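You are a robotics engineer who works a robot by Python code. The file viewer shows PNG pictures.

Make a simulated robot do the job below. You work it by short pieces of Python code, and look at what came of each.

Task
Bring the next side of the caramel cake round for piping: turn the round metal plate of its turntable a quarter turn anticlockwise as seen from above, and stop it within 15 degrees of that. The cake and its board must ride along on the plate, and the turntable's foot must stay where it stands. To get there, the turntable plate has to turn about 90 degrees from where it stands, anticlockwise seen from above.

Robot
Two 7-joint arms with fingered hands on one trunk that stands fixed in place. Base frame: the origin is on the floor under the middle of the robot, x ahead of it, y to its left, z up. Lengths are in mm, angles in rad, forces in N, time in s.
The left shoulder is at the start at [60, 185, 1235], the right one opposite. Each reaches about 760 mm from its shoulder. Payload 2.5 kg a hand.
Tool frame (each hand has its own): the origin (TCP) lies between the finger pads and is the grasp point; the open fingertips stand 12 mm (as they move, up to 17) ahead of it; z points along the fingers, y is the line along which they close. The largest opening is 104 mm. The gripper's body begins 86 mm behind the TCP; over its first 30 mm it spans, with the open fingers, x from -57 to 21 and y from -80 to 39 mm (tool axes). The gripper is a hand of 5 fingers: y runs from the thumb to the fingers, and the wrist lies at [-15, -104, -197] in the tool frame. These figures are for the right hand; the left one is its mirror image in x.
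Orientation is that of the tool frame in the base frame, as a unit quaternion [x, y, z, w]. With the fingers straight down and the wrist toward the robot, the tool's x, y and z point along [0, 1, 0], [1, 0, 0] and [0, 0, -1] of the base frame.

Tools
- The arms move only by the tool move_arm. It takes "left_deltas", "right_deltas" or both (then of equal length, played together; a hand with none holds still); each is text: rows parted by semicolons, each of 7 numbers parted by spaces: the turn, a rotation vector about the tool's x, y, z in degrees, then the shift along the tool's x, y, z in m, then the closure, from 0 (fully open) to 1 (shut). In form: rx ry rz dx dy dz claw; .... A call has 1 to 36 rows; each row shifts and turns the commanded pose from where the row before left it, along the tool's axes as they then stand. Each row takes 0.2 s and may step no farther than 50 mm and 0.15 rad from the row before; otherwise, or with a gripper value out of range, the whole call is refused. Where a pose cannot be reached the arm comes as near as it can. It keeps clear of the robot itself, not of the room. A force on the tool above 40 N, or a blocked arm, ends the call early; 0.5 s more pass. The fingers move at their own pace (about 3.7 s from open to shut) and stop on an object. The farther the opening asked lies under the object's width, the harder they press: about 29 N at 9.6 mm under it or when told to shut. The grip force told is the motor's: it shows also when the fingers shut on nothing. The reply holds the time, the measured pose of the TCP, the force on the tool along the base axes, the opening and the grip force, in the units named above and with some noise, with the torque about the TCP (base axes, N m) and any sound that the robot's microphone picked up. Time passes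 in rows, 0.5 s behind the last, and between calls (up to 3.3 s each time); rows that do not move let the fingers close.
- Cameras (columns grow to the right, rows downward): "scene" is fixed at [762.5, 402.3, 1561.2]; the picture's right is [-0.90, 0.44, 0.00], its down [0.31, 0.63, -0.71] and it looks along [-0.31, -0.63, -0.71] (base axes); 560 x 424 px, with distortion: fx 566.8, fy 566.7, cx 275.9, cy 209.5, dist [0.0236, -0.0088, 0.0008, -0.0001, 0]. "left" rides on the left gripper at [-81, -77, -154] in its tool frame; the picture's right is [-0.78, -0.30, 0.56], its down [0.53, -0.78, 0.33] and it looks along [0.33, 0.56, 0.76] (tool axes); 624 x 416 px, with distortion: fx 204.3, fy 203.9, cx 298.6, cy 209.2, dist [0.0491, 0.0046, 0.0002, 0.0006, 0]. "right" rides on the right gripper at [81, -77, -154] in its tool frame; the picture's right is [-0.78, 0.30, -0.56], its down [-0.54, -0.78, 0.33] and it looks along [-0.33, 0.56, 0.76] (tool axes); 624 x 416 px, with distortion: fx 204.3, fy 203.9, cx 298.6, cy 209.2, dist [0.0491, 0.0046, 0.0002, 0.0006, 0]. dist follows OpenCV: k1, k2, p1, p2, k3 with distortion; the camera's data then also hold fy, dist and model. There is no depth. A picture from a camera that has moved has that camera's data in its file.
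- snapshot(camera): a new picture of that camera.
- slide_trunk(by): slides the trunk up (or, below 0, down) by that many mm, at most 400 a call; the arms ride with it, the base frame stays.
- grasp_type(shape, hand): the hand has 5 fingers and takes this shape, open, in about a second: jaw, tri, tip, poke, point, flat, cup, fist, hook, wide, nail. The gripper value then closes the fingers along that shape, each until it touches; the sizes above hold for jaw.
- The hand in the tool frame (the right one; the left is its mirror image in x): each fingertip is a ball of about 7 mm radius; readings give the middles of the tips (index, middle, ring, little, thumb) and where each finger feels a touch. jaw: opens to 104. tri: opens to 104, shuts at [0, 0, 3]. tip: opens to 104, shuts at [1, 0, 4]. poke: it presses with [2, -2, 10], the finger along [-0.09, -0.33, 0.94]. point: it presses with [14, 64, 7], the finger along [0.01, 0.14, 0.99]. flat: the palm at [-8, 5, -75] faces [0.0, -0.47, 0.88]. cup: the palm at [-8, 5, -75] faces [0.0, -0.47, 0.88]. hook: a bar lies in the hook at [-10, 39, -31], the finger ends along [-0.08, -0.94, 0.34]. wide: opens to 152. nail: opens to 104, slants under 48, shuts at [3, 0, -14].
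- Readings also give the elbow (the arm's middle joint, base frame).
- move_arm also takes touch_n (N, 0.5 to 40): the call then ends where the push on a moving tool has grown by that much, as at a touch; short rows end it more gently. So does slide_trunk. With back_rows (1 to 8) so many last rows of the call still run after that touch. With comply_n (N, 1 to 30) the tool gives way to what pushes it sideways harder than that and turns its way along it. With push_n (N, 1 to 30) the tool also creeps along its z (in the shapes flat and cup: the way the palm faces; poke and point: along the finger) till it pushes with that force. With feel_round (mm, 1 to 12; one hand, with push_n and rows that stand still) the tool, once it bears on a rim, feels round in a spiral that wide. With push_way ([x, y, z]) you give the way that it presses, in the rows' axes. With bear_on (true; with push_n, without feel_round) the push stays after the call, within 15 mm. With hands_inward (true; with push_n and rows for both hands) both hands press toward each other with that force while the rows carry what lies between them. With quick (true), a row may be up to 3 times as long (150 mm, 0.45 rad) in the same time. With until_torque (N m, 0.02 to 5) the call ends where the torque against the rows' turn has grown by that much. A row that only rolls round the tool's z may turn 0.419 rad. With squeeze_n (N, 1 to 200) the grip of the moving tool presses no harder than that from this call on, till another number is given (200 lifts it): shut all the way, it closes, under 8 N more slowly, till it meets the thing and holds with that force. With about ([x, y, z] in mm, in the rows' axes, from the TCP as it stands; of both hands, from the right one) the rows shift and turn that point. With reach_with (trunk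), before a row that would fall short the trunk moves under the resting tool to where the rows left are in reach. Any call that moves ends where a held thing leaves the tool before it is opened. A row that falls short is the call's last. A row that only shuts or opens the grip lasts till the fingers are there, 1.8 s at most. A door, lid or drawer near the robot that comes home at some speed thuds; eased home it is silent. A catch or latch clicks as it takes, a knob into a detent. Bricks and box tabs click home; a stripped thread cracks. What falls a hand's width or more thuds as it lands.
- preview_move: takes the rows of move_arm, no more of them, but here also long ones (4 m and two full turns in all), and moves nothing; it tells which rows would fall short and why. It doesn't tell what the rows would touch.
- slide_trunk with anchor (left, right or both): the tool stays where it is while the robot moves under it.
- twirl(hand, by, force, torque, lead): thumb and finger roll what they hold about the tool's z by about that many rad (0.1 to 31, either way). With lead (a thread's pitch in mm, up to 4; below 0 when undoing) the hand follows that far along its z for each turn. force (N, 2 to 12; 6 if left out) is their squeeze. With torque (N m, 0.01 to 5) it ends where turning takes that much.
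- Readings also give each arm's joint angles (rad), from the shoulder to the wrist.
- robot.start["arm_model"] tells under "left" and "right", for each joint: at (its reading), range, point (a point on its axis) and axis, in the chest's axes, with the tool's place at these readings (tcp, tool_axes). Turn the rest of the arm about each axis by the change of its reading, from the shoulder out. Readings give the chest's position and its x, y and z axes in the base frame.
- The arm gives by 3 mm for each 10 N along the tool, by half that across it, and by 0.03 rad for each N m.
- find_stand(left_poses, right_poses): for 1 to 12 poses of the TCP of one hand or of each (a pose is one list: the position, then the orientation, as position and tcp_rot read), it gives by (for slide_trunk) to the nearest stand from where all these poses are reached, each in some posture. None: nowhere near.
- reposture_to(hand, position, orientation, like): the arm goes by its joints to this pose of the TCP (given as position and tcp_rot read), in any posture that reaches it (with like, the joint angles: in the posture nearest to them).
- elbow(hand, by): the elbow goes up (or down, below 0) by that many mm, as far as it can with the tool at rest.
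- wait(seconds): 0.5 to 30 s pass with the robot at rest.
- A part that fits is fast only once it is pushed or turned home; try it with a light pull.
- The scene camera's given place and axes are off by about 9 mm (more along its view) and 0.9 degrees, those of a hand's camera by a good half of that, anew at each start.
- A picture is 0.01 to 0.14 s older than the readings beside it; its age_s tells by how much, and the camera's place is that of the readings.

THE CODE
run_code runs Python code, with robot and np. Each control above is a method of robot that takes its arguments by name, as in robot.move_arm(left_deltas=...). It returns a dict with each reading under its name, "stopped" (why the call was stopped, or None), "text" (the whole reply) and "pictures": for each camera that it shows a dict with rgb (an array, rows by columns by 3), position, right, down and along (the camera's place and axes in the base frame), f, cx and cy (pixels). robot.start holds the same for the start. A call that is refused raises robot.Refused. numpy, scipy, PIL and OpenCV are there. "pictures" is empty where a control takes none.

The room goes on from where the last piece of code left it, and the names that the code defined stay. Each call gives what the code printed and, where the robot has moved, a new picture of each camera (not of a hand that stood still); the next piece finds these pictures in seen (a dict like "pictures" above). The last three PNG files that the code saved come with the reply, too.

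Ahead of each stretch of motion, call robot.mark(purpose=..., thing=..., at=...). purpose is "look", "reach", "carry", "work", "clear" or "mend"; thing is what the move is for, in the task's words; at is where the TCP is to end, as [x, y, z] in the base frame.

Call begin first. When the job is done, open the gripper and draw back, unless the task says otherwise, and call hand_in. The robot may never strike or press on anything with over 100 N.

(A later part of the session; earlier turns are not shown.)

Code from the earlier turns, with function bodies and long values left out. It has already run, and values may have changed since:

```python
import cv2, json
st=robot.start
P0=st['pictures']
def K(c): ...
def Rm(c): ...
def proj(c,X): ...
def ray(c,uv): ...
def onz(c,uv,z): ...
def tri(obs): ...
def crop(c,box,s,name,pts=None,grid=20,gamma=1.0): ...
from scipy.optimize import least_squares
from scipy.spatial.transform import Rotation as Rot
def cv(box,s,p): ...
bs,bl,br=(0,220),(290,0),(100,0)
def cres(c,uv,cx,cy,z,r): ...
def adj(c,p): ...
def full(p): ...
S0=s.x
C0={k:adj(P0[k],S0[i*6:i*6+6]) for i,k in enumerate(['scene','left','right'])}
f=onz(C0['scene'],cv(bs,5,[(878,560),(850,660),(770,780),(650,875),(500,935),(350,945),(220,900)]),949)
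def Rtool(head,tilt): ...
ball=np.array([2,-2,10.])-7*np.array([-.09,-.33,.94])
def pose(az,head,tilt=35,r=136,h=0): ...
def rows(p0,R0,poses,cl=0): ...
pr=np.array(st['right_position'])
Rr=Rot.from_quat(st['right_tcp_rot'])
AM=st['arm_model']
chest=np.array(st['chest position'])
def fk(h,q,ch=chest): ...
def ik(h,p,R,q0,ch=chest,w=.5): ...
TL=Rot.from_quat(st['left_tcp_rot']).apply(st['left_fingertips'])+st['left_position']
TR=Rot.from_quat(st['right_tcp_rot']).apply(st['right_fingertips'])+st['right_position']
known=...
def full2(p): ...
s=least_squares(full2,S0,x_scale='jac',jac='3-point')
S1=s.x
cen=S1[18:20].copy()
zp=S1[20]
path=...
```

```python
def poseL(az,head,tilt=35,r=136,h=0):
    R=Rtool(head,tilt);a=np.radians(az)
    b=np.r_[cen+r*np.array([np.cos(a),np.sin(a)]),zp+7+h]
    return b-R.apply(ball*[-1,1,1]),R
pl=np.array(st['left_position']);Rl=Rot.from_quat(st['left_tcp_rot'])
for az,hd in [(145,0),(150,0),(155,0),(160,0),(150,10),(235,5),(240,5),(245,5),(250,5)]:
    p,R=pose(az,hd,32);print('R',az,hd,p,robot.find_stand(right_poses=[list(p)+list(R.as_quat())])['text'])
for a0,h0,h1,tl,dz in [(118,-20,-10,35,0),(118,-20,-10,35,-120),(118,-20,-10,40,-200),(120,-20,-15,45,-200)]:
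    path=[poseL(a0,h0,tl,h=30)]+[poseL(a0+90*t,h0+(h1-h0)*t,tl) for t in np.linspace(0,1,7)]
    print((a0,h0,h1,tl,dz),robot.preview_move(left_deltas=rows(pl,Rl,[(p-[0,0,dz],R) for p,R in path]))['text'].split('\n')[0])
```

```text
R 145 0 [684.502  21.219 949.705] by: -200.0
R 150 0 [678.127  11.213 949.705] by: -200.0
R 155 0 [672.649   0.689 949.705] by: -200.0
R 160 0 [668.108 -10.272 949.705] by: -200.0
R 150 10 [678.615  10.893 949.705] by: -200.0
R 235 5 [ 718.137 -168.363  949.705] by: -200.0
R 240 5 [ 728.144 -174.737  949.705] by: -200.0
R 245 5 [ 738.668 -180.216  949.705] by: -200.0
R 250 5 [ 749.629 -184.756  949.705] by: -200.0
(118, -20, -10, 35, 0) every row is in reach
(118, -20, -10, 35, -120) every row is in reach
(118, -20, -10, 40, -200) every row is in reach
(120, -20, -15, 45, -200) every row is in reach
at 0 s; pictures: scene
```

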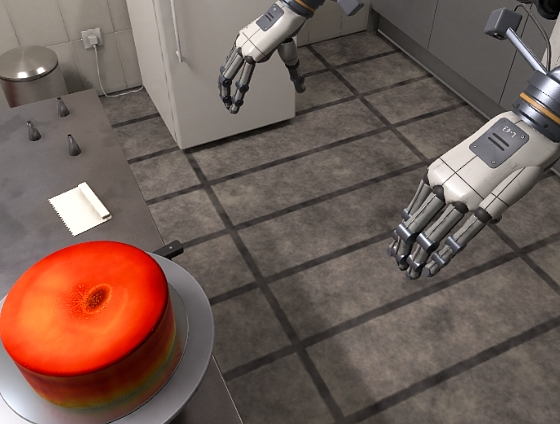

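```python
C1={k:adj(P0[k],S1[i*6:i*6+6]) for i,k in enumerate(['scene','left','right'])}
print('bowl rim',onz(C1['left'],[(272,170),(258,153)],900))
pa,Ra=poseL(114,-25,35,h=35)
robot.mark(purpose='reach',thing='turntable plate',at=[float(x) for x in poseL(114,-25,35)[0]])
r=robot.grasp_type(shape='poke',hand='left');print(r['text'])
r=robot.slide_trunk(by=-120);print(r['text'])
```

```text
bowl rim [[826.556 256.513 900.   ]
 [939.52  287.016 900.   ]]
time: 1.6
left_position: [431.7, 125.6, 1142.1]
left_tcp_rot: [0.708, 0.706, -0.001, 0.0]
left_force: [-0.2, 0.7, -0.3]
left_ft_torque: [-0.03, 0.0, 0.02]
left_grip_width: 0.0
left_grasp_force: 0.0
left_shape: poke
left_fingertips: [[-1.1, 6.6, 4.3], [8.7, -3.1, -44.8], [24.8, -6.4, -49.7], [37.7, -9.4, -57.1], [-11.7, 0.6, -38.4]]
left_joint angles: [1.457, 0.789, -1.009, 2.136, 1.121, -1.81, 1.141]
left_elbow: [260.0, 365.0, 1223.4]
right_position: [448.2, -285.4, 1064.4]
right_tcp_rot: [0.707, 0.707, -0.001, 0.0]
right_force: [0.0, -0.4, -0.3]
right_ft_torque: [-0.04, 0.0, 0.01]
right_grip_width: 103.9
right_grasp_force: 0.0
right_shape: jaw
right_fingertips: [[6.4, 58.0, 3.2], [-10.7, 58.9, 3.7], [-27.8, 58.4, 0.5], [-43.5, 57.2, -18.9], [1.1, -59.1, 1.9]]
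right_joint angles: [-0.384, 2.087, 0.218, 2.061, 1.377, -0.688, 0.915]
right_elbow: [129.3, -415.8, 1356.2]
trunk travel left (down, up): [-630.0, 310.0]
chest position: [-0.5, 0.3, 1236.3]
chest axes: [[1.0, 0.0, 0.0], [0.0, 1.0, 0.0], [0.0, 0.0, 1.0]]
time: 3.6
left_position: [432.5, 125.6, 1022.7]
left_tcp_rot: [0.708, 0.706, -0.001, 0.0]
left_force: [0.9, -0.2, 0.4]
left_ft_torque: [0.04, 0.01, 0.0]
left_grip_width: 0.0
left_grasp_force: 0.0
left_shape: poke
left_fingertips: [[-3.5, -1.1, 2.4], [8.8, -4.0, -47.0], [24.9, -7.1, -55.2], [37.0, -8.8, -62.2], [-6.0, -2.7, -41.3]]
left_joint angles: [1.452, 0.787, -1.004, 2.136, 1.117, -1.812, 1.138]
left_elbow: [261.5, 368.4, 1105.0]
right_position: [447.9, -284.9, 943.5]
right_tcp_rot: [0.707, 0.707, -0.001, 0.0]
right_force: [-0.4, 0.3, -0.2]
right_ft_torque: [-0.03, -0.02, 0.05]
right_grip_width: 103.9
right_grasp_force: 0.0
right_shape: jaw
right_fingertips: [[6.4, 58.0, 3.2], [-10.7, 58.9, 3.7], [-27.8, 58.4, 0.5], [-43.5, 57.2, -18.9], [1.1, -59.1, 1.9]]
right_joint angles: [-0.386, 2.086, 0.218, 2.061, 1.372, -0.688, 0.918]
right_elbow: [130.3, -420.0, 1236.8]
trunk travel left (down, up): [-510.0, 430.0]
chest position: [-0.5, -0.1, 1117.1]
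chest axes: [[1.0, 0.0, 0.0], [0.0, 1.0, 0.0], [0.0, 0.0, 1.0]]
at 4 s; pictures: scene, right, left
```

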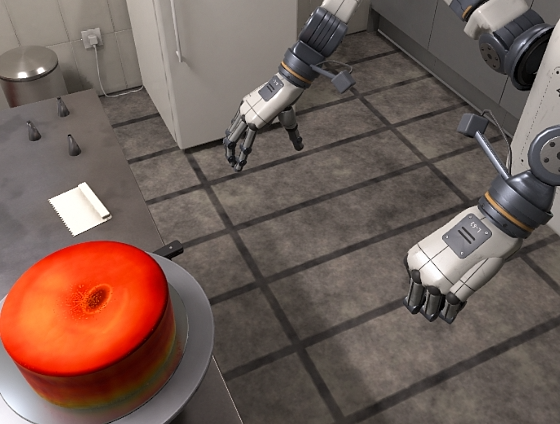

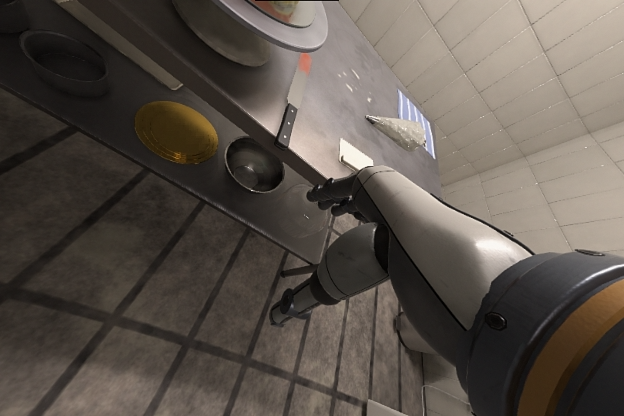

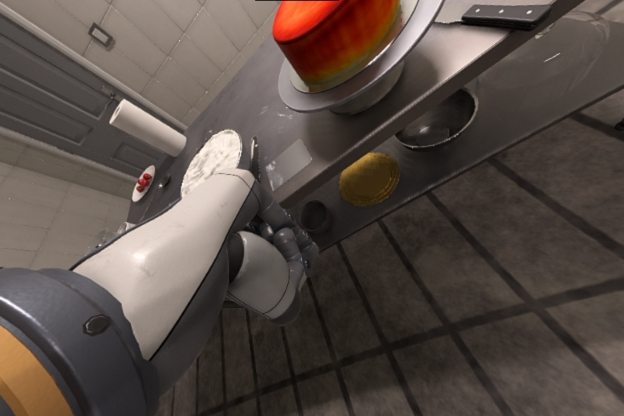

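```python
P1=dict(seen);last=r
c=P1['left'];Rl=Rot.from_quat(r['left_tcp_rot']);pl=np.array(r['left_position'])
T=Rl.apply(r['left_fingertips'])+pl
crop(c,(210,160,350,340),6,'a.png',pts=[((255,0,0),proj(c,T))],gamma=.6)
crop(c,(260,0,480,130),5,'b.png',gamma=.8)
crop(P1['right'],(160,0,340,160),5,'c.png',gamma=.8)
o=Rl.inv().apply(c['position']-pl)
for uv in [(285,308),(296,270),(280,236)]:
    d=Rl.inv().apply(ray(c,uv)[0]);print(uv,[np.round(o+d*t) for t in (120,130,140,150,160)])
```

```text
(285, 308) [array([-12., -55., -59.]), array([ -6., -53., -51.]), array([ -0., -51., -43.]), array([  5., -49., -35.]), array([ 11., -47., -27.])]
(296, 270) [array([-23., -39., -56.]), array([-19., -36., -48.]), array([-14., -32., -40.]), array([ -9., -29., -31.]), array([ -4., -26., -23.])]
(280, 236) [array([-25., -20., -65.]), array([-20., -15., -57.]), array([-15., -10., -50.]), array([-11.,  -5., -42.]), array([ -6.,  -1., -35.])]
at 4 s; pictures: a.png, b.png, c.png
```

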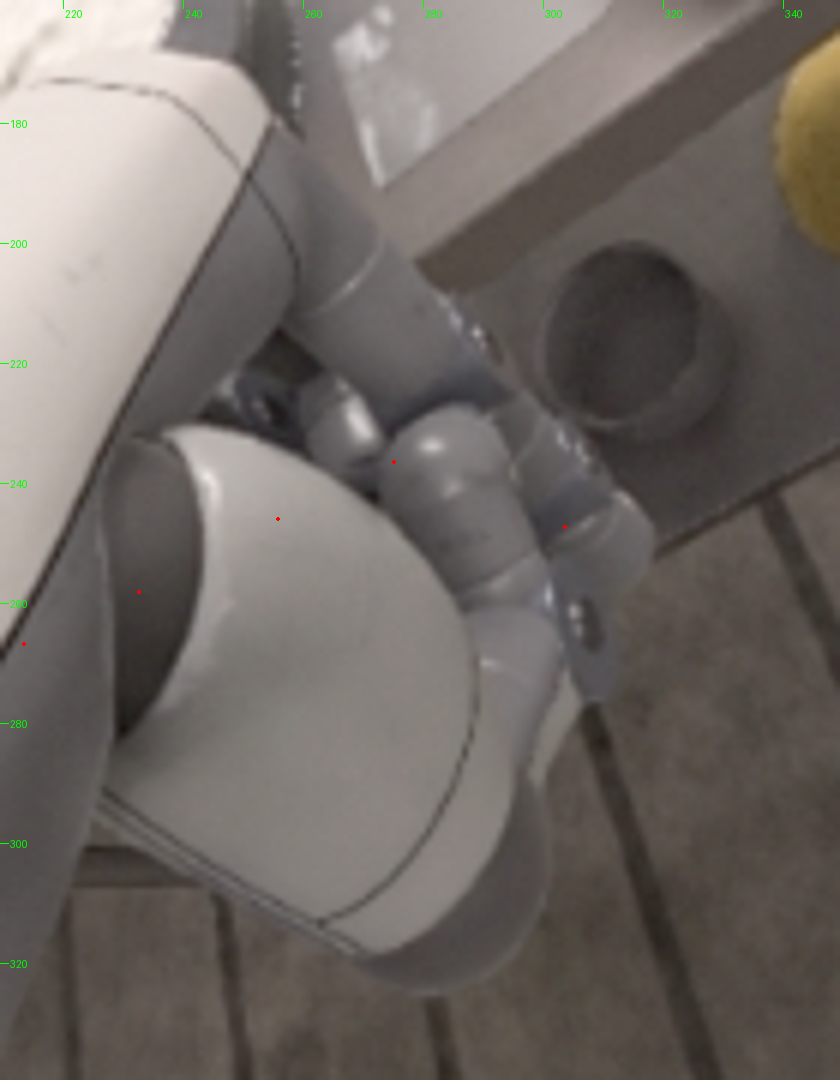

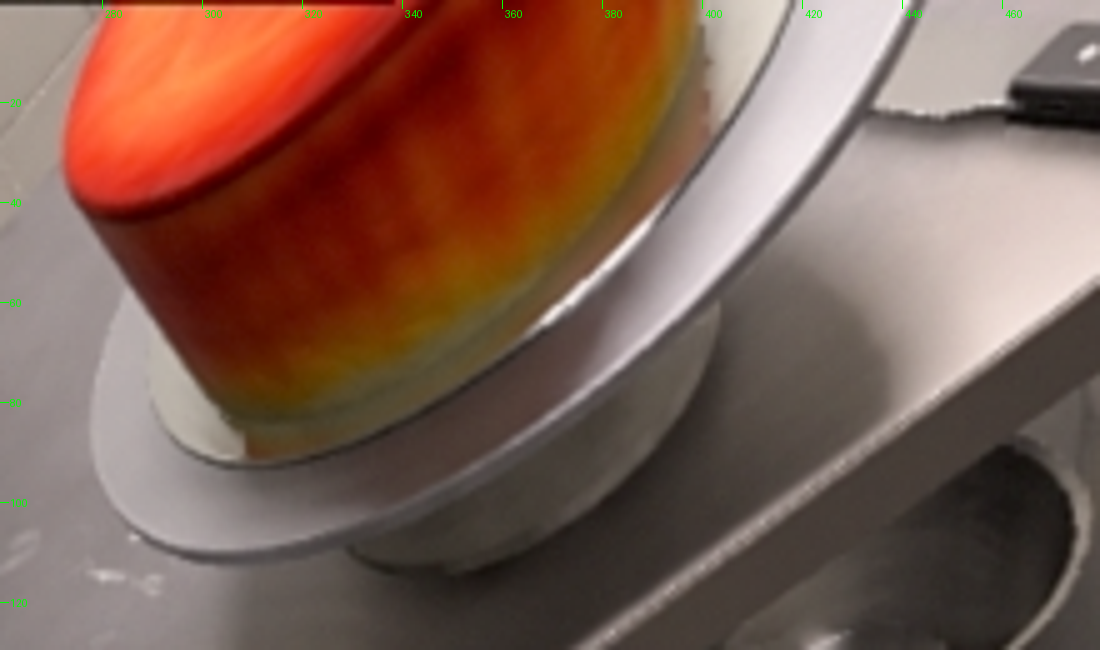

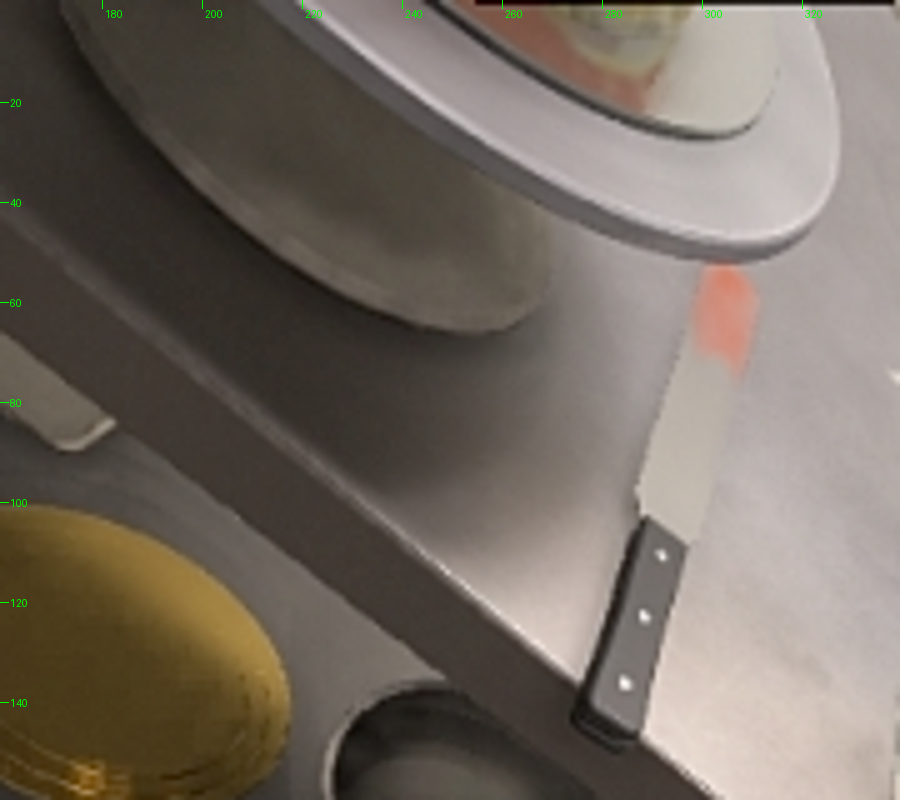

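```python
bl1,br1=(260,0),(160,0)
views=[('left',P1['left'],cv(bl1,5,[(110,325),(91,410),(105,490),(160,541),(240,552),(330,538),(430,495),(540,424),(650,336),(750,240),(830,145),(895,45)]),
 cv(bl1,5,[(150,380),(170,435),(230,463),(300,458),(400,420),(500,355),(690,172),(750,90),(785,25)])),
('right',P1['right'],cv(br1,5,[(820,45),(838,130),(825,195),(785,236),(720,245),(640,224),(550,184),(450,122),(350,48)]),cv(br1,5,[(778,70),(755,118),(700,131),(620,112),(530,62),(460,10)]))]
def adjh(name,c,p):
    if name=='scene': return adj(c,p)
    M=Rm(c).T@Rm(P0[name])   # carries start-frame offsets to this view
    return adj(c,np.r_[M@p[:3],M@p[3:]])
IDX={'scene':0,'left':6,'right':12}
rv1=[('right',P1['right'],0,cv(br1,5,(626,683))),('right',P1['right'],1,cv(br1,5,(644,616))),('right',P1['right'],2,cv(br1,5,(661,554))),('left',P1['left'],2,cv(bl1,5,(1088,52)))]
def full3(p):
    r=[full2(p)]
    for n,c,pp,bb in views:
        c=adjh(n,c,p[IDX[n]:IDX[n]+6]);r+=[cres(c,pp,*p[18:22])/.7,cres(c,bb,*p[22:26])/.7]
    for n,c,j,uv in rv1:
        c=adjh(n,c,p[IDX[n]:IDX[n]+6]);r+=[(proj(c,p[30+3*j:33+3*j])[0]-uv)/.7]
    return np.concatenate(r)
s=least_squares(full3,S1,x_scale='jac',jac='3-point');S2=s.x
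print(s.x[:18].reshape(3,6),s.x[18:30].reshape(3,4),s.x[30:].reshape(-1,3),np.std(s.fun))
print(np.sqrt(np.diag(np.linalg.inv(s.jac.T@s.jac)))[18:30])
cen=S2[18:20].copy();zp=S2[20];ball=np.array([3.5,-1.1,2.4])
ch=np.array(last['chest position'])
for a0,h0,h1,tl in [(115,-22,-5,30),(117,-22,-5,30)]:
    path=[poseL(a0,h0,tl,h=25)]+[poseL(a0+90*t,h0+(h1-h0)*t,tl) for t in np.linspace(0,1,7)]
    print(robot.preview_move(left_deltas=rows(pl,Rl,path))['text'].split('\n')[0])
    q=np.array(last['left_joint angles'])
    for p,R in path:
        q,e=ik('left',p,R,q,ch);print(q,round(e,1),fk('left',q,ch)[2][3].round())
```

```text
[[-9.283  0.664  7.642 -0.001 -0.007  0.015]
 [ 8.196  3.671 -4.167  0.001 -0.007  0.006]
 [-1.458  2.024 -1.712 -0.002  0.004  0.   ]] [[ 795.94   -51.427  944.639  149.908]
 [ 796.54   -51.96   948.854  118.51 ]
 [ 788.566  -45.085 1028.162   93.883]] [[ 649.807 -232.635  860.212]
 [ 684.929 -226.722  859.351]
 [ 723.218 -221.301  855.618]
 [ 775.361  -43.395 1028.315]
 [ 790.15  -344.217  842.309]] 0.6946003635707914
[1.639 1.584 1.758 0.533 1.593 1.596 1.803 0.417 1.605 1.721 1.999 0.465]
every row is in reach
[ 1.366  0.254 -1.059  0.704  1.123 -0.534 -0.036] 0.0 [ 322.  236. 1073.]
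[ 1.323  0.245 -1.061  0.682  1.132 -0.483 -0.066] 0.0 [ 320.  233. 1061.]
[ 1.209  0.319 -0.991  1.028  0.68  -0.627  0.376] 0.0 [ 308.  254. 1035.]
[ 1.142  0.302 -0.963  1.207  0.438 -0.772  0.6  ] 0.0 [ 303.  249. 1018.]
[ 1.114  0.23  -0.967  1.276  0.271 -0.895  0.744] 0.0 [ 304.  230. 1010.]
[ 1.119  0.119 -0.988  1.243  0.146 -0.98   0.848] 0.0 [ 307.  200. 1009.]
[ 1.153 -0.023 -1.012  1.106  0.051 -1.013  0.933] 0.0 [ 310.  162. 1017.]
[ 1.225 -0.2   -1.028  0.836 -0.016 -0.968  1.012] 0.0 [ 309.  114. 1038.]
every row is in reach
[ 1.362  0.278 -1.085  0.758  1.091 -0.537  0.03 ] 0.0 [ 320.  242. 1071.]
[ 1.319  0.27  -1.089  0.738  1.093 -0.486  0.01 ] 0.0 [ 318.  240. 1060.]
[ 1.213  0.331 -1.018  1.056  0.665 -0.631  0.421] 0.0 [ 308.  256. 1036.]
[ 1.152  0.307 -0.992  1.221  0.431 -0.776  0.636] 0.0 [ 304.  250. 1020.]
[ 1.129  0.23  -0.997  1.277  0.271 -0.898  0.775] 0.0 [ 305.  230. 1013.]
[ 1.136  0.114 -1.018  1.232  0.151 -0.98   0.875] 0.0 [ 309.  199. 1013.]
[ 1.172 -0.033 -1.04   1.082  0.062 -1.006  0.956] 0.0 [ 312.  159. 1022.]
[ 1.247 -0.219 -1.054  0.79   0.001 -0.949  1.031] 0.0 [ 309.  109. 1044.]
at 4 s; pictures: scene
```

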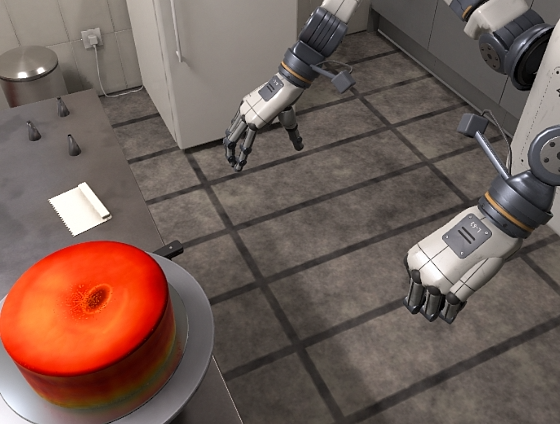

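```python
from scipy.spatial.transform import Slerp
A0,H0,H1,TL_=116,-22,-5,30
pa,Ra=poseL(A0,H0,TL_,h=20)
N=14;ts=np.arange(1,N+1)/N;ss=ts*ts*(3-2*ts)
sl=Slerp([0,1],Rot.concatenate([Rl,Ra]))
ctrl=np.array([pa[0]-60,pa[1]+25,1010.])
poses=[((1-u)**2*pl+2*u*(1-u)*ctrl+u*u*pa,sl(u)) for u in ss]
print(max(np.linalg.norm(np.diff([pl]+[p for p,_ in poses],axis=0),axis=1)))
rw=rows(pl,Rl,poses)
pv=robot.preview_move(left_deltas=rw)['text'];print(pv)
if pv.startswith('every row'):
    robot.mark(purpose='reach',thing='turntable plate',at=[float(x) for x in poseL(A0,H0,TL_)[0]])
    last=robot.move_arm(left_deltas=rw);print(last['text'],pa,Ra.as_quat())
```

```text
37.71960816764337
every row is in reach
left fingertips at the last pose, as now bent (base frame): [[737.0, 71.0, 970.0], [716.0, 93.0, 1012.0], [715.0, 110.0, 1017.0], [715.0, 123.0, 1022.0], [714.0, 77.0, 1007.0]]
time: 7.0
left_position: [737.2, 74.1, 972.4]
left_tcp_rot: [0.801, 0.54, 0.146, 0.212]
left_force: [0.2, -0.4, 0.5]
left_ft_torque: [0.01, 0.02, 0.01]
left_grip_width: 0.0
left_grasp_force: 0.0
left_shape: poke
left_fingertips: [[-3.5, -1.1, 2.4], [8.8, -4.0, -47.0], [24.9, -7.1, -55.2], [37.0, -8.8, -62.2], [-6.0, -2.7, -41.3]]
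left_joint angles: [1.342, 0.26, -1.033, 0.735, 1.072, -0.543, -0.012]
left_elbow: [321.8, 239.1, 1064.6]
right_position: [447.8, -284.9, 943.2]
right_tcp_rot: [0.707, 0.707, -0.001, 0.0]
right_force: [0.0, 0.0, -0.6]
right_ft_torque: [-0.01, 0.02, -0.01]
right_grip_width: 103.9
right_grasp_force: 0.1
right_shape: jaw
right_fingertips: [[6.4, 58.0, 3.2], [-10.7, 58.9, 3.7], [-27.8, 58.4, 0.5], [-43.5, 57.2, -18.9], [1.1, -59.1, 1.9]]
right_joint angles: [-0.384, 2.087, 0.218, 2.061, 1.375, -0.688, 0.915]
right_elbow: [129.1, -416.3, 1234.0]
left joints allow a turn about the tool's z of: [0.0, 0.0]
trunk travel left (down, up): [-510.0, 430.0]
chest position: [-0.0, 0.1, 1115.3]
chest axes: [[1.0, 0.0, 0.0], [0.0, 1.0, 0.0], [0.0, 0.0, 1.0]] [737.404  74.146 974.268] [0.801 0.54  0.145 0.215]
at 7 s; pictures: scene, left
```

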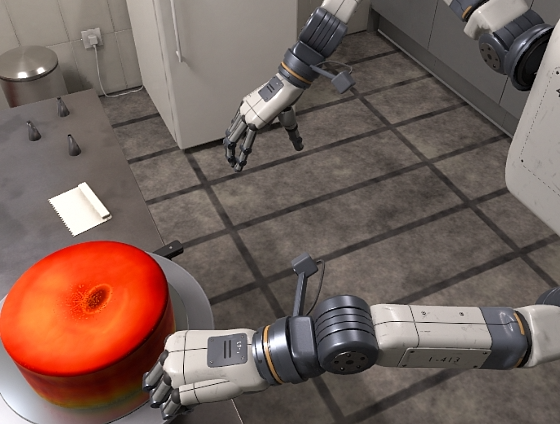

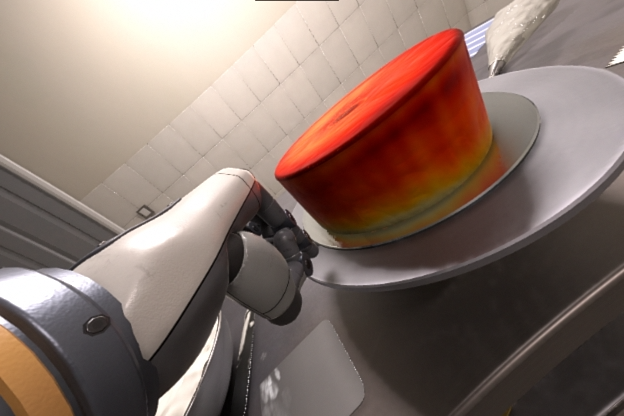

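```python
P2=dict(seen)
def circ(cx,cy,z,r,n=120):
    a=np.linspace(0,2*np.pi,n,endpoint=False);return np.c_[cx+r*np.cos(a),cy+r*np.sin(a),np.full(n,z)]
c=adjh('left',P2['left'],S2[6:12])
Rl=Rot.from_quat(last['left_tcp_rot']);pl=np.array(last['left_position'])
T=Rl.apply(last['left_fingertips'])+pl
pts=lambda c:[((0,255,0),proj(c,circ(*S2[18:22]))),((0,255,255),proj(c,circ(*S2[22:26]))),((255,255,0),proj(c,[T[0],[T[0][0],T[0][1],zp]]))]
crop(c,(264,10,624,330),4,'a.png',pts=pts(c),gamma=.8)
c=adj(P2['scene'],S2[:6]);crop(c,(0,220,260,424),5,'b.png',pts=pts(c))
```

```text
at 7 s; pictures: a.png, b.png
```

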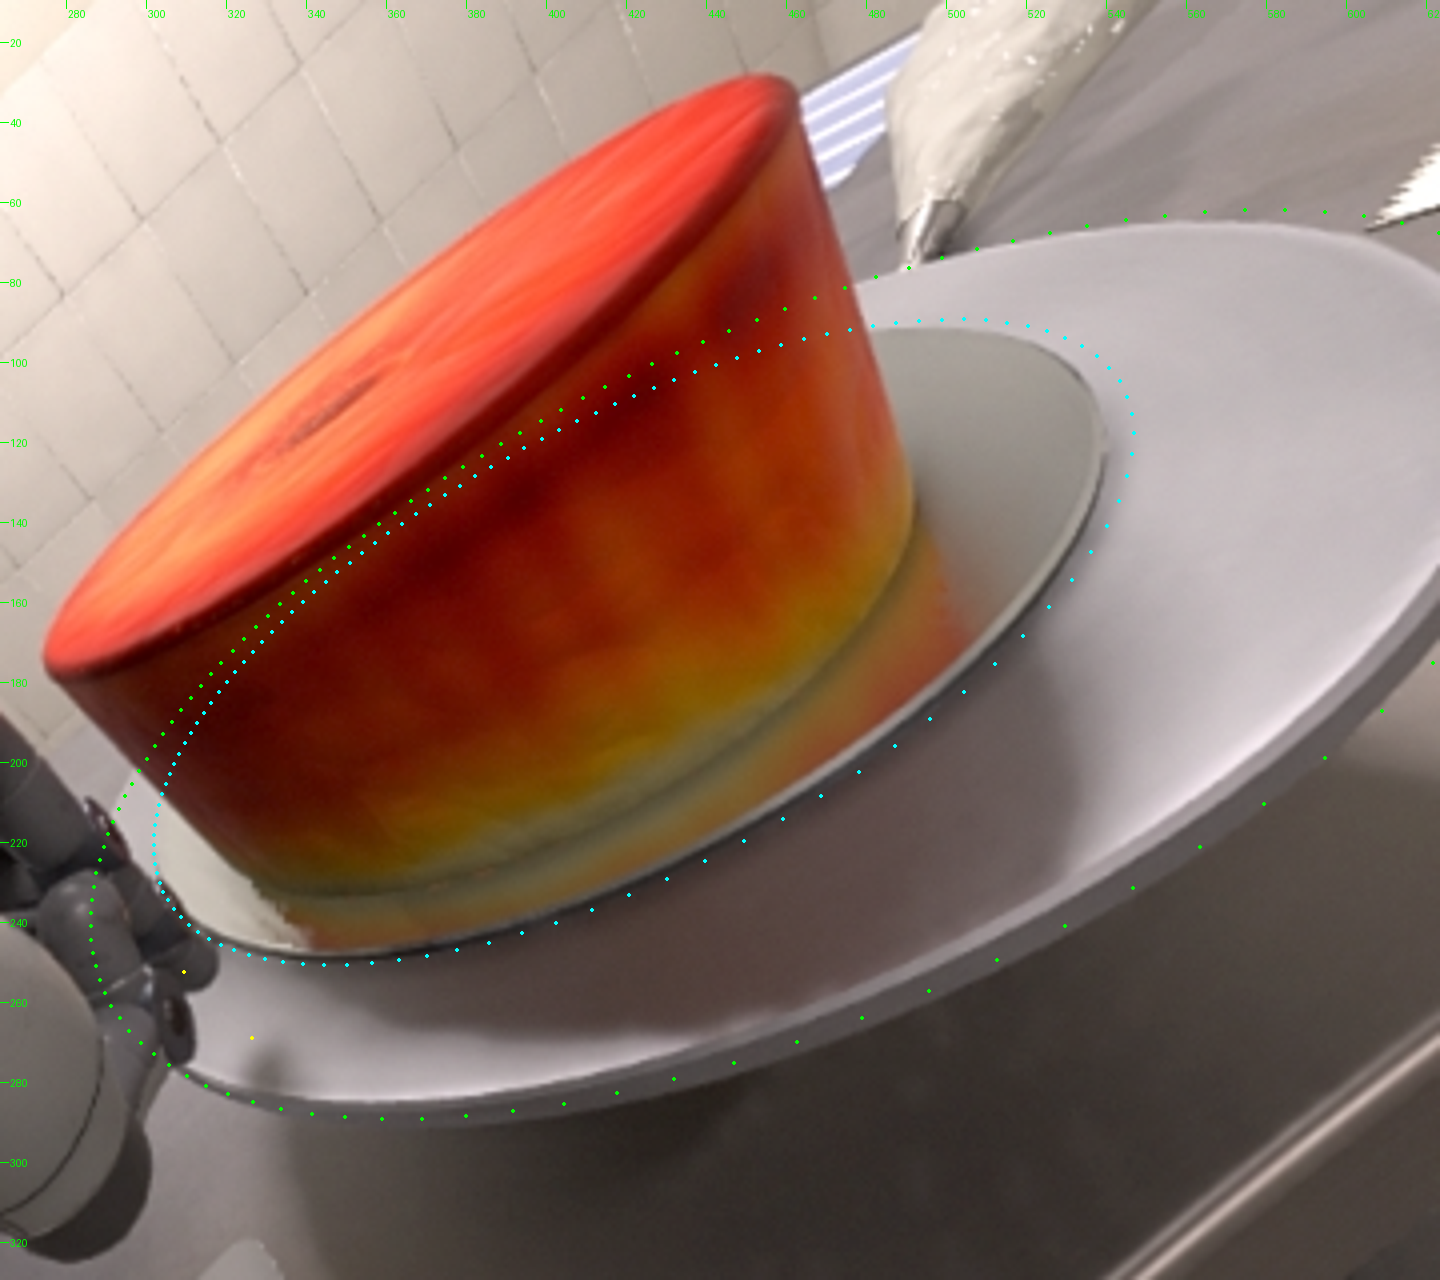

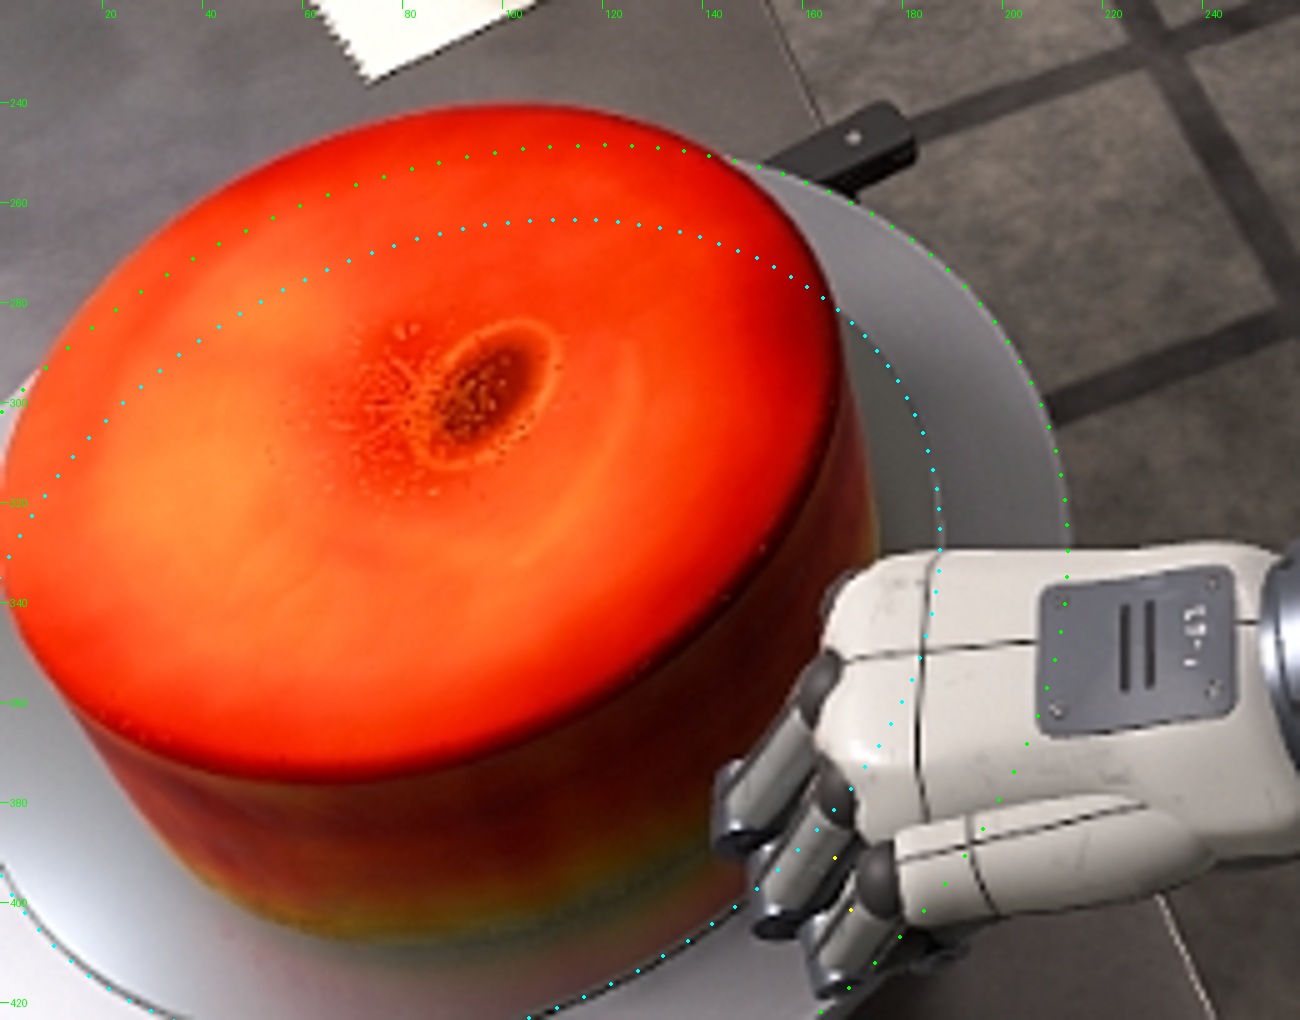

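```python
b2=(264,10)
views.append(('left',P2['left'],cv(b2,4,[(200,1073),(280,1095),(380,1101),(500,1090),(650,1060),(800,1013),(950,952),(1100,873),(1230,780),(1340,680),(1430,565),(1420,262),(1330,229),(1220,222),(1100,231),(980,250),(880,277),(70,730)]),
 cv(b2,4,[(230,937),(320,951),(420,944),(550,909),(700,845),(850,755),(970,655),(1060,550),(1102,450),(1088,385),(1030,343),(950,327),(890,329)])))
def full4(p):
    c=adjh('left',P2['left'],p[6:12])
    return np.r_[full3(p),(proj(c,T[0])[0]-[311.5,250])/3,(proj(c,p[39:42])[0]-cv(b2,4,(333,412)))/1.,(proj(c,p[42:45])[0]-cv(b2,4,(1366,231)))/1.]
s=least_squares(full4,S2,x_scale='jac',jac='3-point');S3=s.x
print(s.x[:18].reshape(3,6),s.x[18:30].reshape(3,4),s.x[30:].reshape(-1,3),np.std(s.fun),s.fun[-50:].round(1))
print(np.sqrt(np.diag(np.linalg.inv(s.jac.T@s.jac)))[18:30])
for z in (940,945,950):
    for nm,j in(('plate',2),('board',3)):
        s=least_squares(lambda p:cres(P2['left'],views[-1][j],p[0],p[1],z+(3.5 if j==3 else 0),p[2]),[796,-52,140]);print(z,nm,s.x,np.std(s.fun))
```

```text
[[-15.434   3.531   3.143  -0.011  -0.011   0.017]
 [  5.461  -0.408  -0.677  -0.007  -0.003   0.022]
 [ -2.042  -0.567   1.675  -0.006   0.003   0.007]] [[ 794.547  -51.561  948.562  150.445]
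 [ 793.632  -52.423  952.422  118.185]
 [ 785.533  -44.726 1031.604   93.672]] [[ 648.611 -234.731  865.558]
 [ 683.223 -228.429  865.261]
 [ 723.013 -222.875  860.144]
 [ 772.555  -44.25  1030.01 ]
 [ 789.472 -343.895  849.166]] 1.72426811261947 [ -0.4   0.6   0.2   0.9   1.9   2.1   1.3   1.    1.   -0.   -1.   -2.3  -3.1  -1.4   0.8   4.2  -0.1  -1.3  -0.2   0.4  -0.1   0.4 -21.7   2.3
   1.1  -0.4  -0.7  -1.   -1.   -0.2  -0.3  -0.8  -0.4   0.4   0.2   0.5  -0.    0.2   0.2  -0.3   0.1   0.4   1.6  -0.6  -2.    0.2  -1.   -0.4
   0.4  -0.7]
[1.075 1.174 1.411 0.41  1.095 1.185 1.433 0.351 1.196 1.415 1.613 0.425]
940 plate [796.826 -54.158 155.463] 4.152008442525784
940 board [792.847 -56.515 119.329] 0.2890640405999699
945 plate [788.091 -49.951 149.372] 4.152009069020145
945 board [784.025 -52.094 114.522] 0.28906404523840323
950 plate [779.355 -45.744 143.28 ] 4.152008850632971
950 board [775.204 -47.674 109.714] 0.28906404326985613
at 7 s; pictures: none, as the robot has not moved
```

```python
v=views[-1];views[-1]=(v[0],v[1],v[2][:-1],v[3])
s=least_squares(full4,S2,x_scale='jac',jac='3-point');S3=s.x
print(s.x[:18].reshape(3,6),s.x[18:30].reshape(3,4),s.x[30:].reshape(-1,3),np.std(s.fun),s.fun[-50:].round(1))
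for z in (940,945,950):
    s=least_squares(lambda p:cres(P2['left'],views[-1][2],p[0],p[1],z,p[2]),[796,-52,140]);print(z,s.x,np.std(s.fun))
```

```text
[[-10.622   2.202  11.394  -0.003  -0.014   0.014]
 [  7.485   2.459   0.199   0.002  -0.007   0.008]
 [ -0.708   0.443   0.163  -0.002   0.002  -0.001]] [[ 799.348  -52.572  946.675  151.038]
 [ 799.177  -53.364  950.975  119.008]
 [ 790.699  -46.049 1031.08    94.316]] [[ 652.103 -234.947  861.736]
 [ 686.65  -228.707  861.695]
 [ 725.015 -223.28   858.197]
 [ 777.393  -44.662 1030.929]
 [ 794.097 -347.249  843.673]] 0.8035222797391074 [-0.7 -0.4  0.3 -0.   0.7  1.7 -0.2  0.1  0.6  1.   0.3 -0.5 -1.9 -2.8 -1.3  0.7  4.  -0.  -1.2 -0.3  0.1 -0.7 -0.4  1.2  1.3  0.3  0.1 -0.3 -0.5
  0.1 -0.2 -0.7 -0.1  0.7  0.3  0.4 -0.6  0.5 -0.5 -0.1 -0.5  0.4  1.  -0.4 -0.2  1.  -0.4  0.3  0.9 -0.4]
940 [793.119 -54.607 152.163] 0.8862719154542253
945 [784.529 -50.383 146.2  ] 0.8862719152238374
950 [775.939 -46.158 140.238] 0.8862719160109764
at 7 s; pictures: none, as the robot has not moved
```

```python
cen=np.array([798.3,-52.6]);zp=945.;RR=137
hs=[16,11,7.5]+list(np.arange(6,-9,-1.0))
poses=[poseL(A0,H0,TL_,r=RR,h=h) for h in hs]
robot.mark(purpose='reach',thing='turntable plate',at=[float(x) for x in poseL(A0,H0,TL_,r=RR)[0]])
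last=robot.move_arm(left_deltas=rows(pl,Rl,poses),touch_n=1.8);print(last['text'])
Rl=Rot.from_quat(last['left_tcp_rot']);pl=np.array(last['left_position'])
Tc=Rl.apply(last['left_fingertips'])+pl;print(Tc[0],np.linalg.norm(Tc[0,:2]-cen))
```

```text
time: 10.4
left_position: [740.6, 73.0, 952.7]
left_tcp_rot: [0.8, 0.54, 0.144, 0.218]
left_force: [-0.6, -0.7, 0.7]
left_ft_torque: [0.04, -0.01, 0.03]
left_grip_width: 0.0
left_grasp_force: 0.1
left_shape: poke
left_fingertips: [[-2.2, -0.1, 2.9], [8.8, -4.0, -47.0], [24.9, -7.1, -55.2], [37.0, -8.8, -62.2], [-6.0, -2.7, -41.3]]
left_touch: [[-2.2, -2.5, 7.9], -, -, -, -]
left_joint angles: [1.307, 0.243, -1.021, 0.696, 1.094, -0.492, -0.058]
left_elbow: [320.3, 233.4, 1056.5]
right_position: [447.7, -284.9, 943.1]
right_tcp_rot: [0.707, 0.707, -0.001, 0.0]
right_force: [0.1, 0.2, -0.6]
right_ft_torque: [-0.01, 0.01, -0.02]
right_grip_width: 103.9
right_grasp_force: 0.1
right_shape: jaw
right_fingertips: [[6.4, 58.0, 3.2], [-10.7, 58.9, 3.7], [-27.8, 58.4, 0.5], [-43.5, 57.2, -18.9], [1.1, -59.1, 1.9]]
right_joint angles: [-0.384, 2.086, 0.218, 2.061, 1.375, -0.688, 0.916]
right_elbow: [129.1, -416.3, 1234.0]
left joints allow a turn about the tool's z of: [0.0, 0.0]
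trunk travel left (down, up): [-511.0, 429.0]
chest position: [-0.1, 0.1, 1115.3]
chest axes: [[1.0, 0.0, 0.0001], [0.0, 1.0, 0.0], [-0.0001, 0.0, 1.0]]
stopped in row 15 (left hand): the force on the tool changed by as much as was asked; the commanded pose now lies on the row's line, as far along as the tool got
[741.045  70.432 950.157] 135.70204423200602
at 10 s; pictures: scene, left
```

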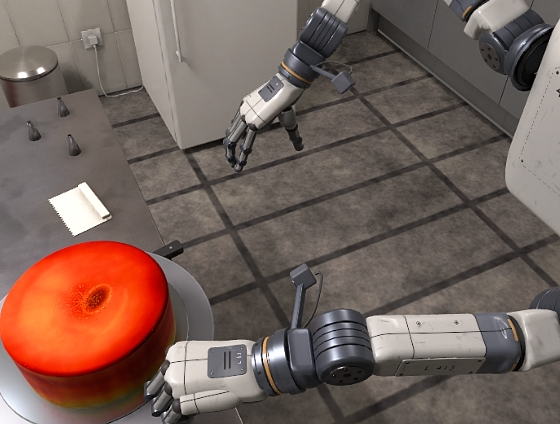

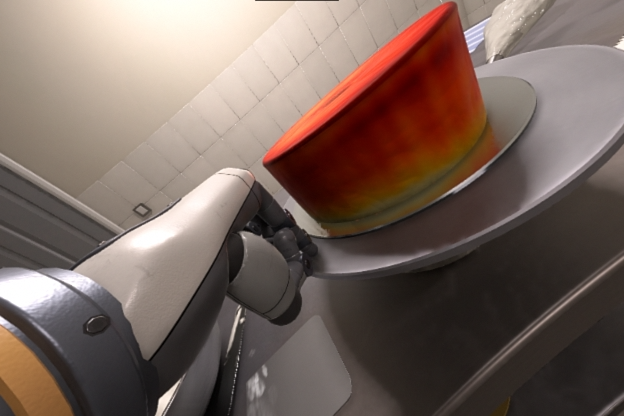

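```python
P3=dict(seen)
CS=adj(P0['scene'],S3[:6]);ZT=S3[28];CC=S3[18:20]
def topview(rgb,ang=0,half=75,c=CC):
    g=np.arange(-half,half+.1,.5);X,Y=np.meshgrid(g,-g)
    a=np.radians(ang);x=c[0]+X*np.cos(a)-Y*np.sin(a);y=c[1]+X*np.sin(a)+Y*np.cos(a)
    uv=proj(CS,np.c_[x.ravel(),y.ravel(),np.full(x.size,ZT)]).astype(np.float32).reshape(*X.shape,2)
    return cv2.remap(rgb,uv[...,0],uv[...,1],cv2.INTER_CUBIC)
def feat(im):
    g=im.astype(np.float32);g=g[...,0]+g[...,1]
    return cv2.GaussianBlur(g,(0,0),1.5)-cv2.GaussianBlur(g,(0,0),14)
ref=feat(topview(P0['scene']['rgb']))
def turned(rgb,lo,hi):
    cur=feat(topview(rgb));best=[]
    tpl=ref[60:220,45:215]
    for a in np.arange(lo,hi,.5):
        M=cv2.getRotationMatrix2D((150,150),-a,1);w=cv2.warpAffine(cur,M,(301,301))
        m=cv2.matchTemplate(w[35:245,20:240],tpl,cv2.TM_CCOEFF_NORMED);_,v,_,l=cv2.minMaxLoc(m)
        best.append((round(v,3),a,(l[0]-25)/2,-(l[1]-25)/2))
    return max(best)
print('before',turned(P3['scene']['rgb'],-20,20))
def arc(t): return poseL(A0+t,H0+(H1-H0)*t/90,TL_,r=RR+min(t,20)/20*1.0)
tt=[0,0,0,0,.7,2.2,4.5,7.5,10.5,13.5,16.5,19.5,22,24,25]
rw=rows(*arc(0),[arc(t) for t in tt])
robot.mark(purpose='work',thing='turntable plate',at=[float(x) for x in arc(90)[0]])
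last=robot.move_arm(left_deltas=rw,push_n=3,push_way=[0,-.5,.866]);print(last['text'])
def tipinfo():
    Rl=Rot.from_quat(last['left_tcp_rot']);pl=np.array(last['left_position'])
    t=Rl.apply(last['left_fingertips'][0])+pl;d=t[:2]-cen
    print('tip',t,'r',np.linalg.norm(d),'az',np.degrees(np.arctan2(d[1],d[0]))%360)
tipinfo()
sn=robot.snapshot(camera='scene')['pictures']['scene'];print('after',turned(sn['rgb'],-20,60))
```

```text
before (0.999, np.float64(0.0), 0.0, 0.0)
time: 13.9
left_position: [691.5, 35.9, 952.1]
left_tcp_rot: [0.777, 0.574, 0.153, 0.21]
left_force: [0.1, 0.1, 3.2]
left_ft_torque: [0.03, -0.03, 0.01]
left_grip_width: 0.0
left_grasp_force: 0.0
left_shape: poke
left_fingertips: [[-2.3, 1.9, 4.5], [8.8, -4.0, -47.0], [24.9, -7.1, -55.2], [37.0, -8.8, -62.2], [-6.0, -2.7, -41.3]]
left_touch: [[-1.7, -0.8, 7.7], -, -, -, -]
left_joint angles: [1.171, 0.319, -1.0, 1.164, 0.501, -0.717, 0.578]
left_elbow: [304.5, 254.4, 1023.3]
right_position: [447.6, -284.9, 943.3]
right_tcp_rot: [0.707, 0.707, -0.001, 0.0]
right_force: [-0.3, -0.3, -0.7]
right_ft_torque: [-0.01, 0.0, 0.02]
right_grip_width: 103.9
right_grasp_force: 0.0
right_shape: jaw
right_fingertips: [[6.4, 58.0, 3.2], [-10.7, 58.9, 3.7], [-27.8, 58.4, 0.5], [-43.5, 57.2, -18.9], [1.1, -59.1, 1.9]]
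right_joint angles: [-0.384, 2.087, 0.218, 2.061, 1.375, -0.688, 0.916]
right_elbow: [129.1, -416.3, 1234.0]
left joints allow a turn about the tool's z of: [0.349, -1.396]
trunk travel left (down, up): [-511.0, 429.0]
chest position: [-0.3, 0.1, 1115.3]
chest axes: [[1.0, 0.0, 0.0003], [0.0, 1.0, 0.0], [-0.0003, 0.0, 1.0]]
tip [694.547  32.543 949.168] r 134.21641551927803 az 140.62659288179893
after (0.982, np.float64(24.5), 0.0, 0.5)
at 14 s; pictures: scene, left
```

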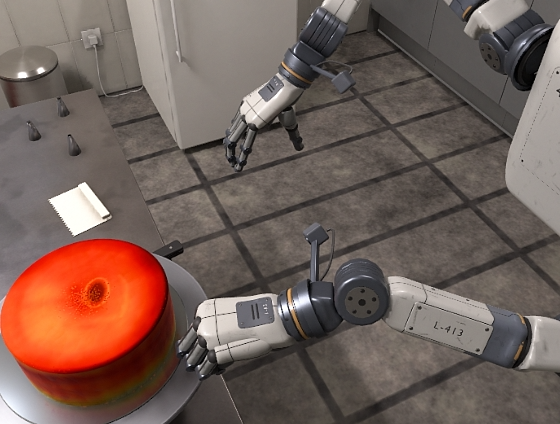

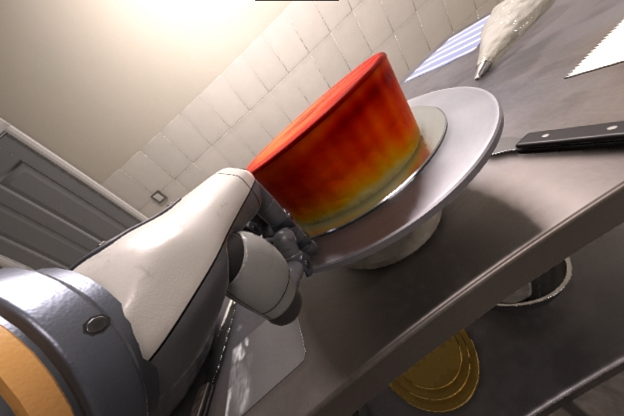

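```python
P4=dict(seen)
Rl=Rot.from_quat(last['left_tcp_rot']);pl=np.array(last['left_position'])
crop(P4['scene'],(150,280,280,400),8,'a.png')
crop(P4['left'],(220,140,380,300),6,'b.png',gamma=.7)
# the same knuckles seen from the scene camera at two hand poses, in tool axes
def toolcam(c,p,R):
    c=dict(c);c['position']=R.inv().apply(c['position']-p)
    for k in('right','down','along'):c[k]=R.inv().apply(c[k])
    return c
cs=toolcam(CS,pl,Rl);cl=toolcam(adjh('left',P4['left'],S3[6:12]),pl,Rl)
X,e=tri([(cs,(183.5,347)),(cl,(283,222))]);print(X,e)
print('tip in scene',proj(cs,last['left_fingertips'][0]))
for x,uv in [(-10,(183.5,347)),(10,(192,363)),(30,(205,371))]:
    d=ray(cs,uv)[0];k=cs['position']+d*(x-cs['position'][0])/d[0];out=[]
    for t in (25,45,65,90):
        p,R=arc(t);w=p+R.apply(k);cc=cen+Rot.from_euler('z',t,degrees=True).apply([-8.6,6.5,0])[:2]
        out.append(round(np.linalg.norm(w[:2]-cc)-95))
    print(k,out)
```

```text
[  0.651  27.558 -21.936] [array([-0.1, -0.2]), array([-0.1,  0.3])]
tip in scene [[194.349 359.143]]
[-10.     20.312  -5.967] [18, 18, 21, 25]
[10.    10.008 -5.713] [35, 31, 27, 22]
[ 30.      2.797 -24.435] [59, 51, 43, 31]
at 14 s; pictures: a.png, b.png
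```

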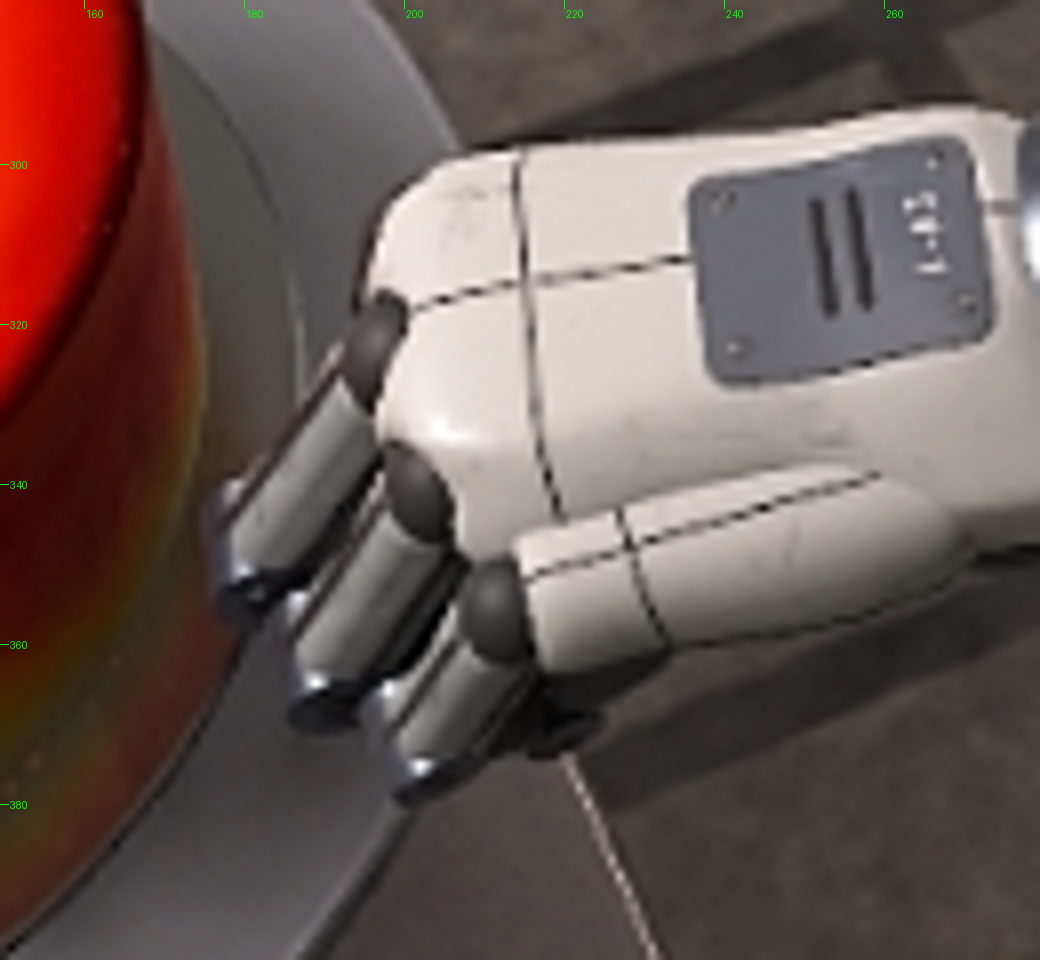

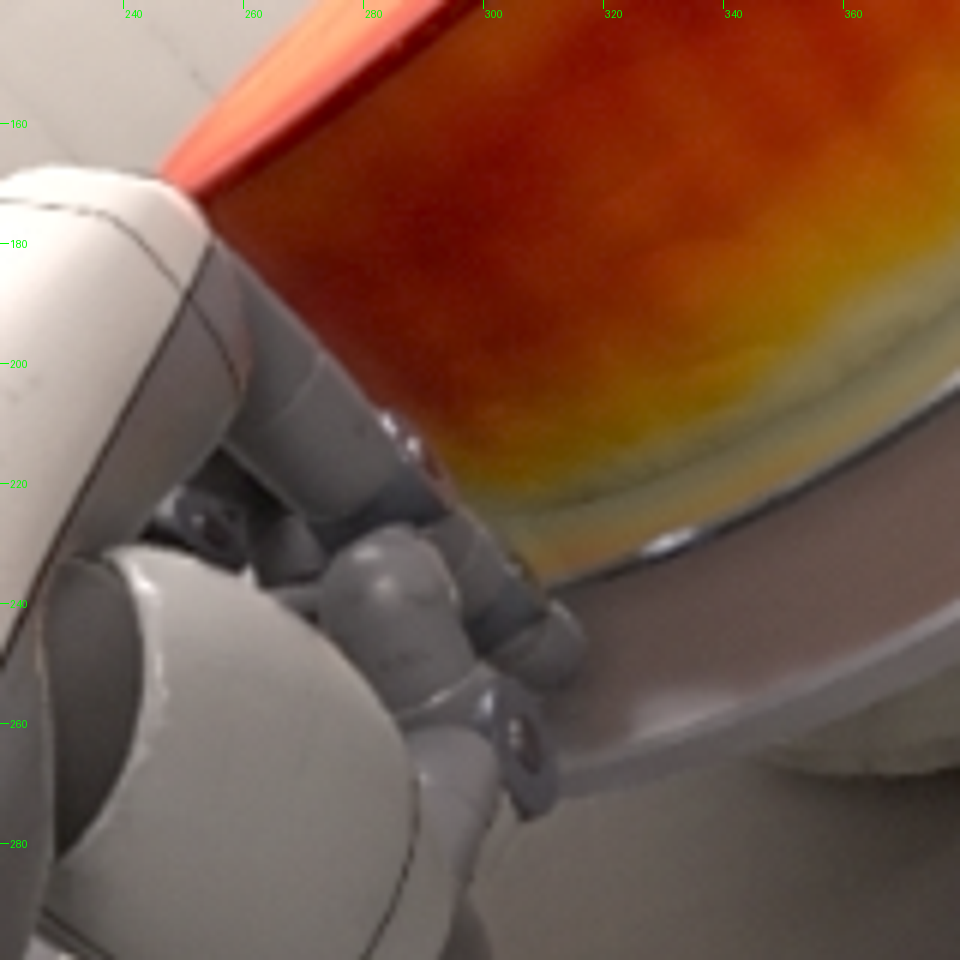

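```python
def arc2(t,h1):
    h25=H0+(H1-H0)*25/90
    return poseL(A0+t,h25+(h1-h25)*(t-25)/65,TL_,r=RR+1)
for h1 in (-5,0,4):
  for x,uv in [(11,(181,350)),(30,(190,364)),(47,(201,373))]:
    d=ray(cs,uv)[0];k=cs['position']+d*(x-cs['position'][0])/d[0];out=[]
    for t in (25,45,65,90):
        p,R=arc2(t,h1);w=p+R.apply(k);cc=cen+Rot.from_euler('z',t,degrees=True).apply([-8.6,6.5,0])[:2]
        out.append(round(np.linalg.norm(w[:2]-cc)-95-9))
    print(h1,k,out)
  print(robot.preview_move(left_deltas=rows(*arc(25),[arc2(t,h1) for t in np.linspace(30,94,14)]))['text'].split('\n')[0])
```

```text
-5 [ 11.     34.357 -30.32 ] [19, 13, 9, 5]
-5 [ 30.     25.743 -34.32 ] [37, 29, 19, 7]
-5 [ 47.     18.67  -46.533] [58, 47, 34, 16]
every row is in reach
0 [ 11.     34.357 -30.32 ] [19, 14, 10, 6]
0 [ 30.     25.743 -34.32 ] [37, 29, 21, 10]
0 [ 47.     18.67  -46.533] [58, 48, 37, 21]
every row is in reach
4 [ 11.     34.357 -30.32 ] [19, 14, 10, 6]
4 [ 30.     25.743 -34.32 ] [37, 30, 22, 12]
4 [ 47.     18.67  -46.533] [58, 49, 39, 24]
every row is in reach
at 14 s; pictures: scene
```

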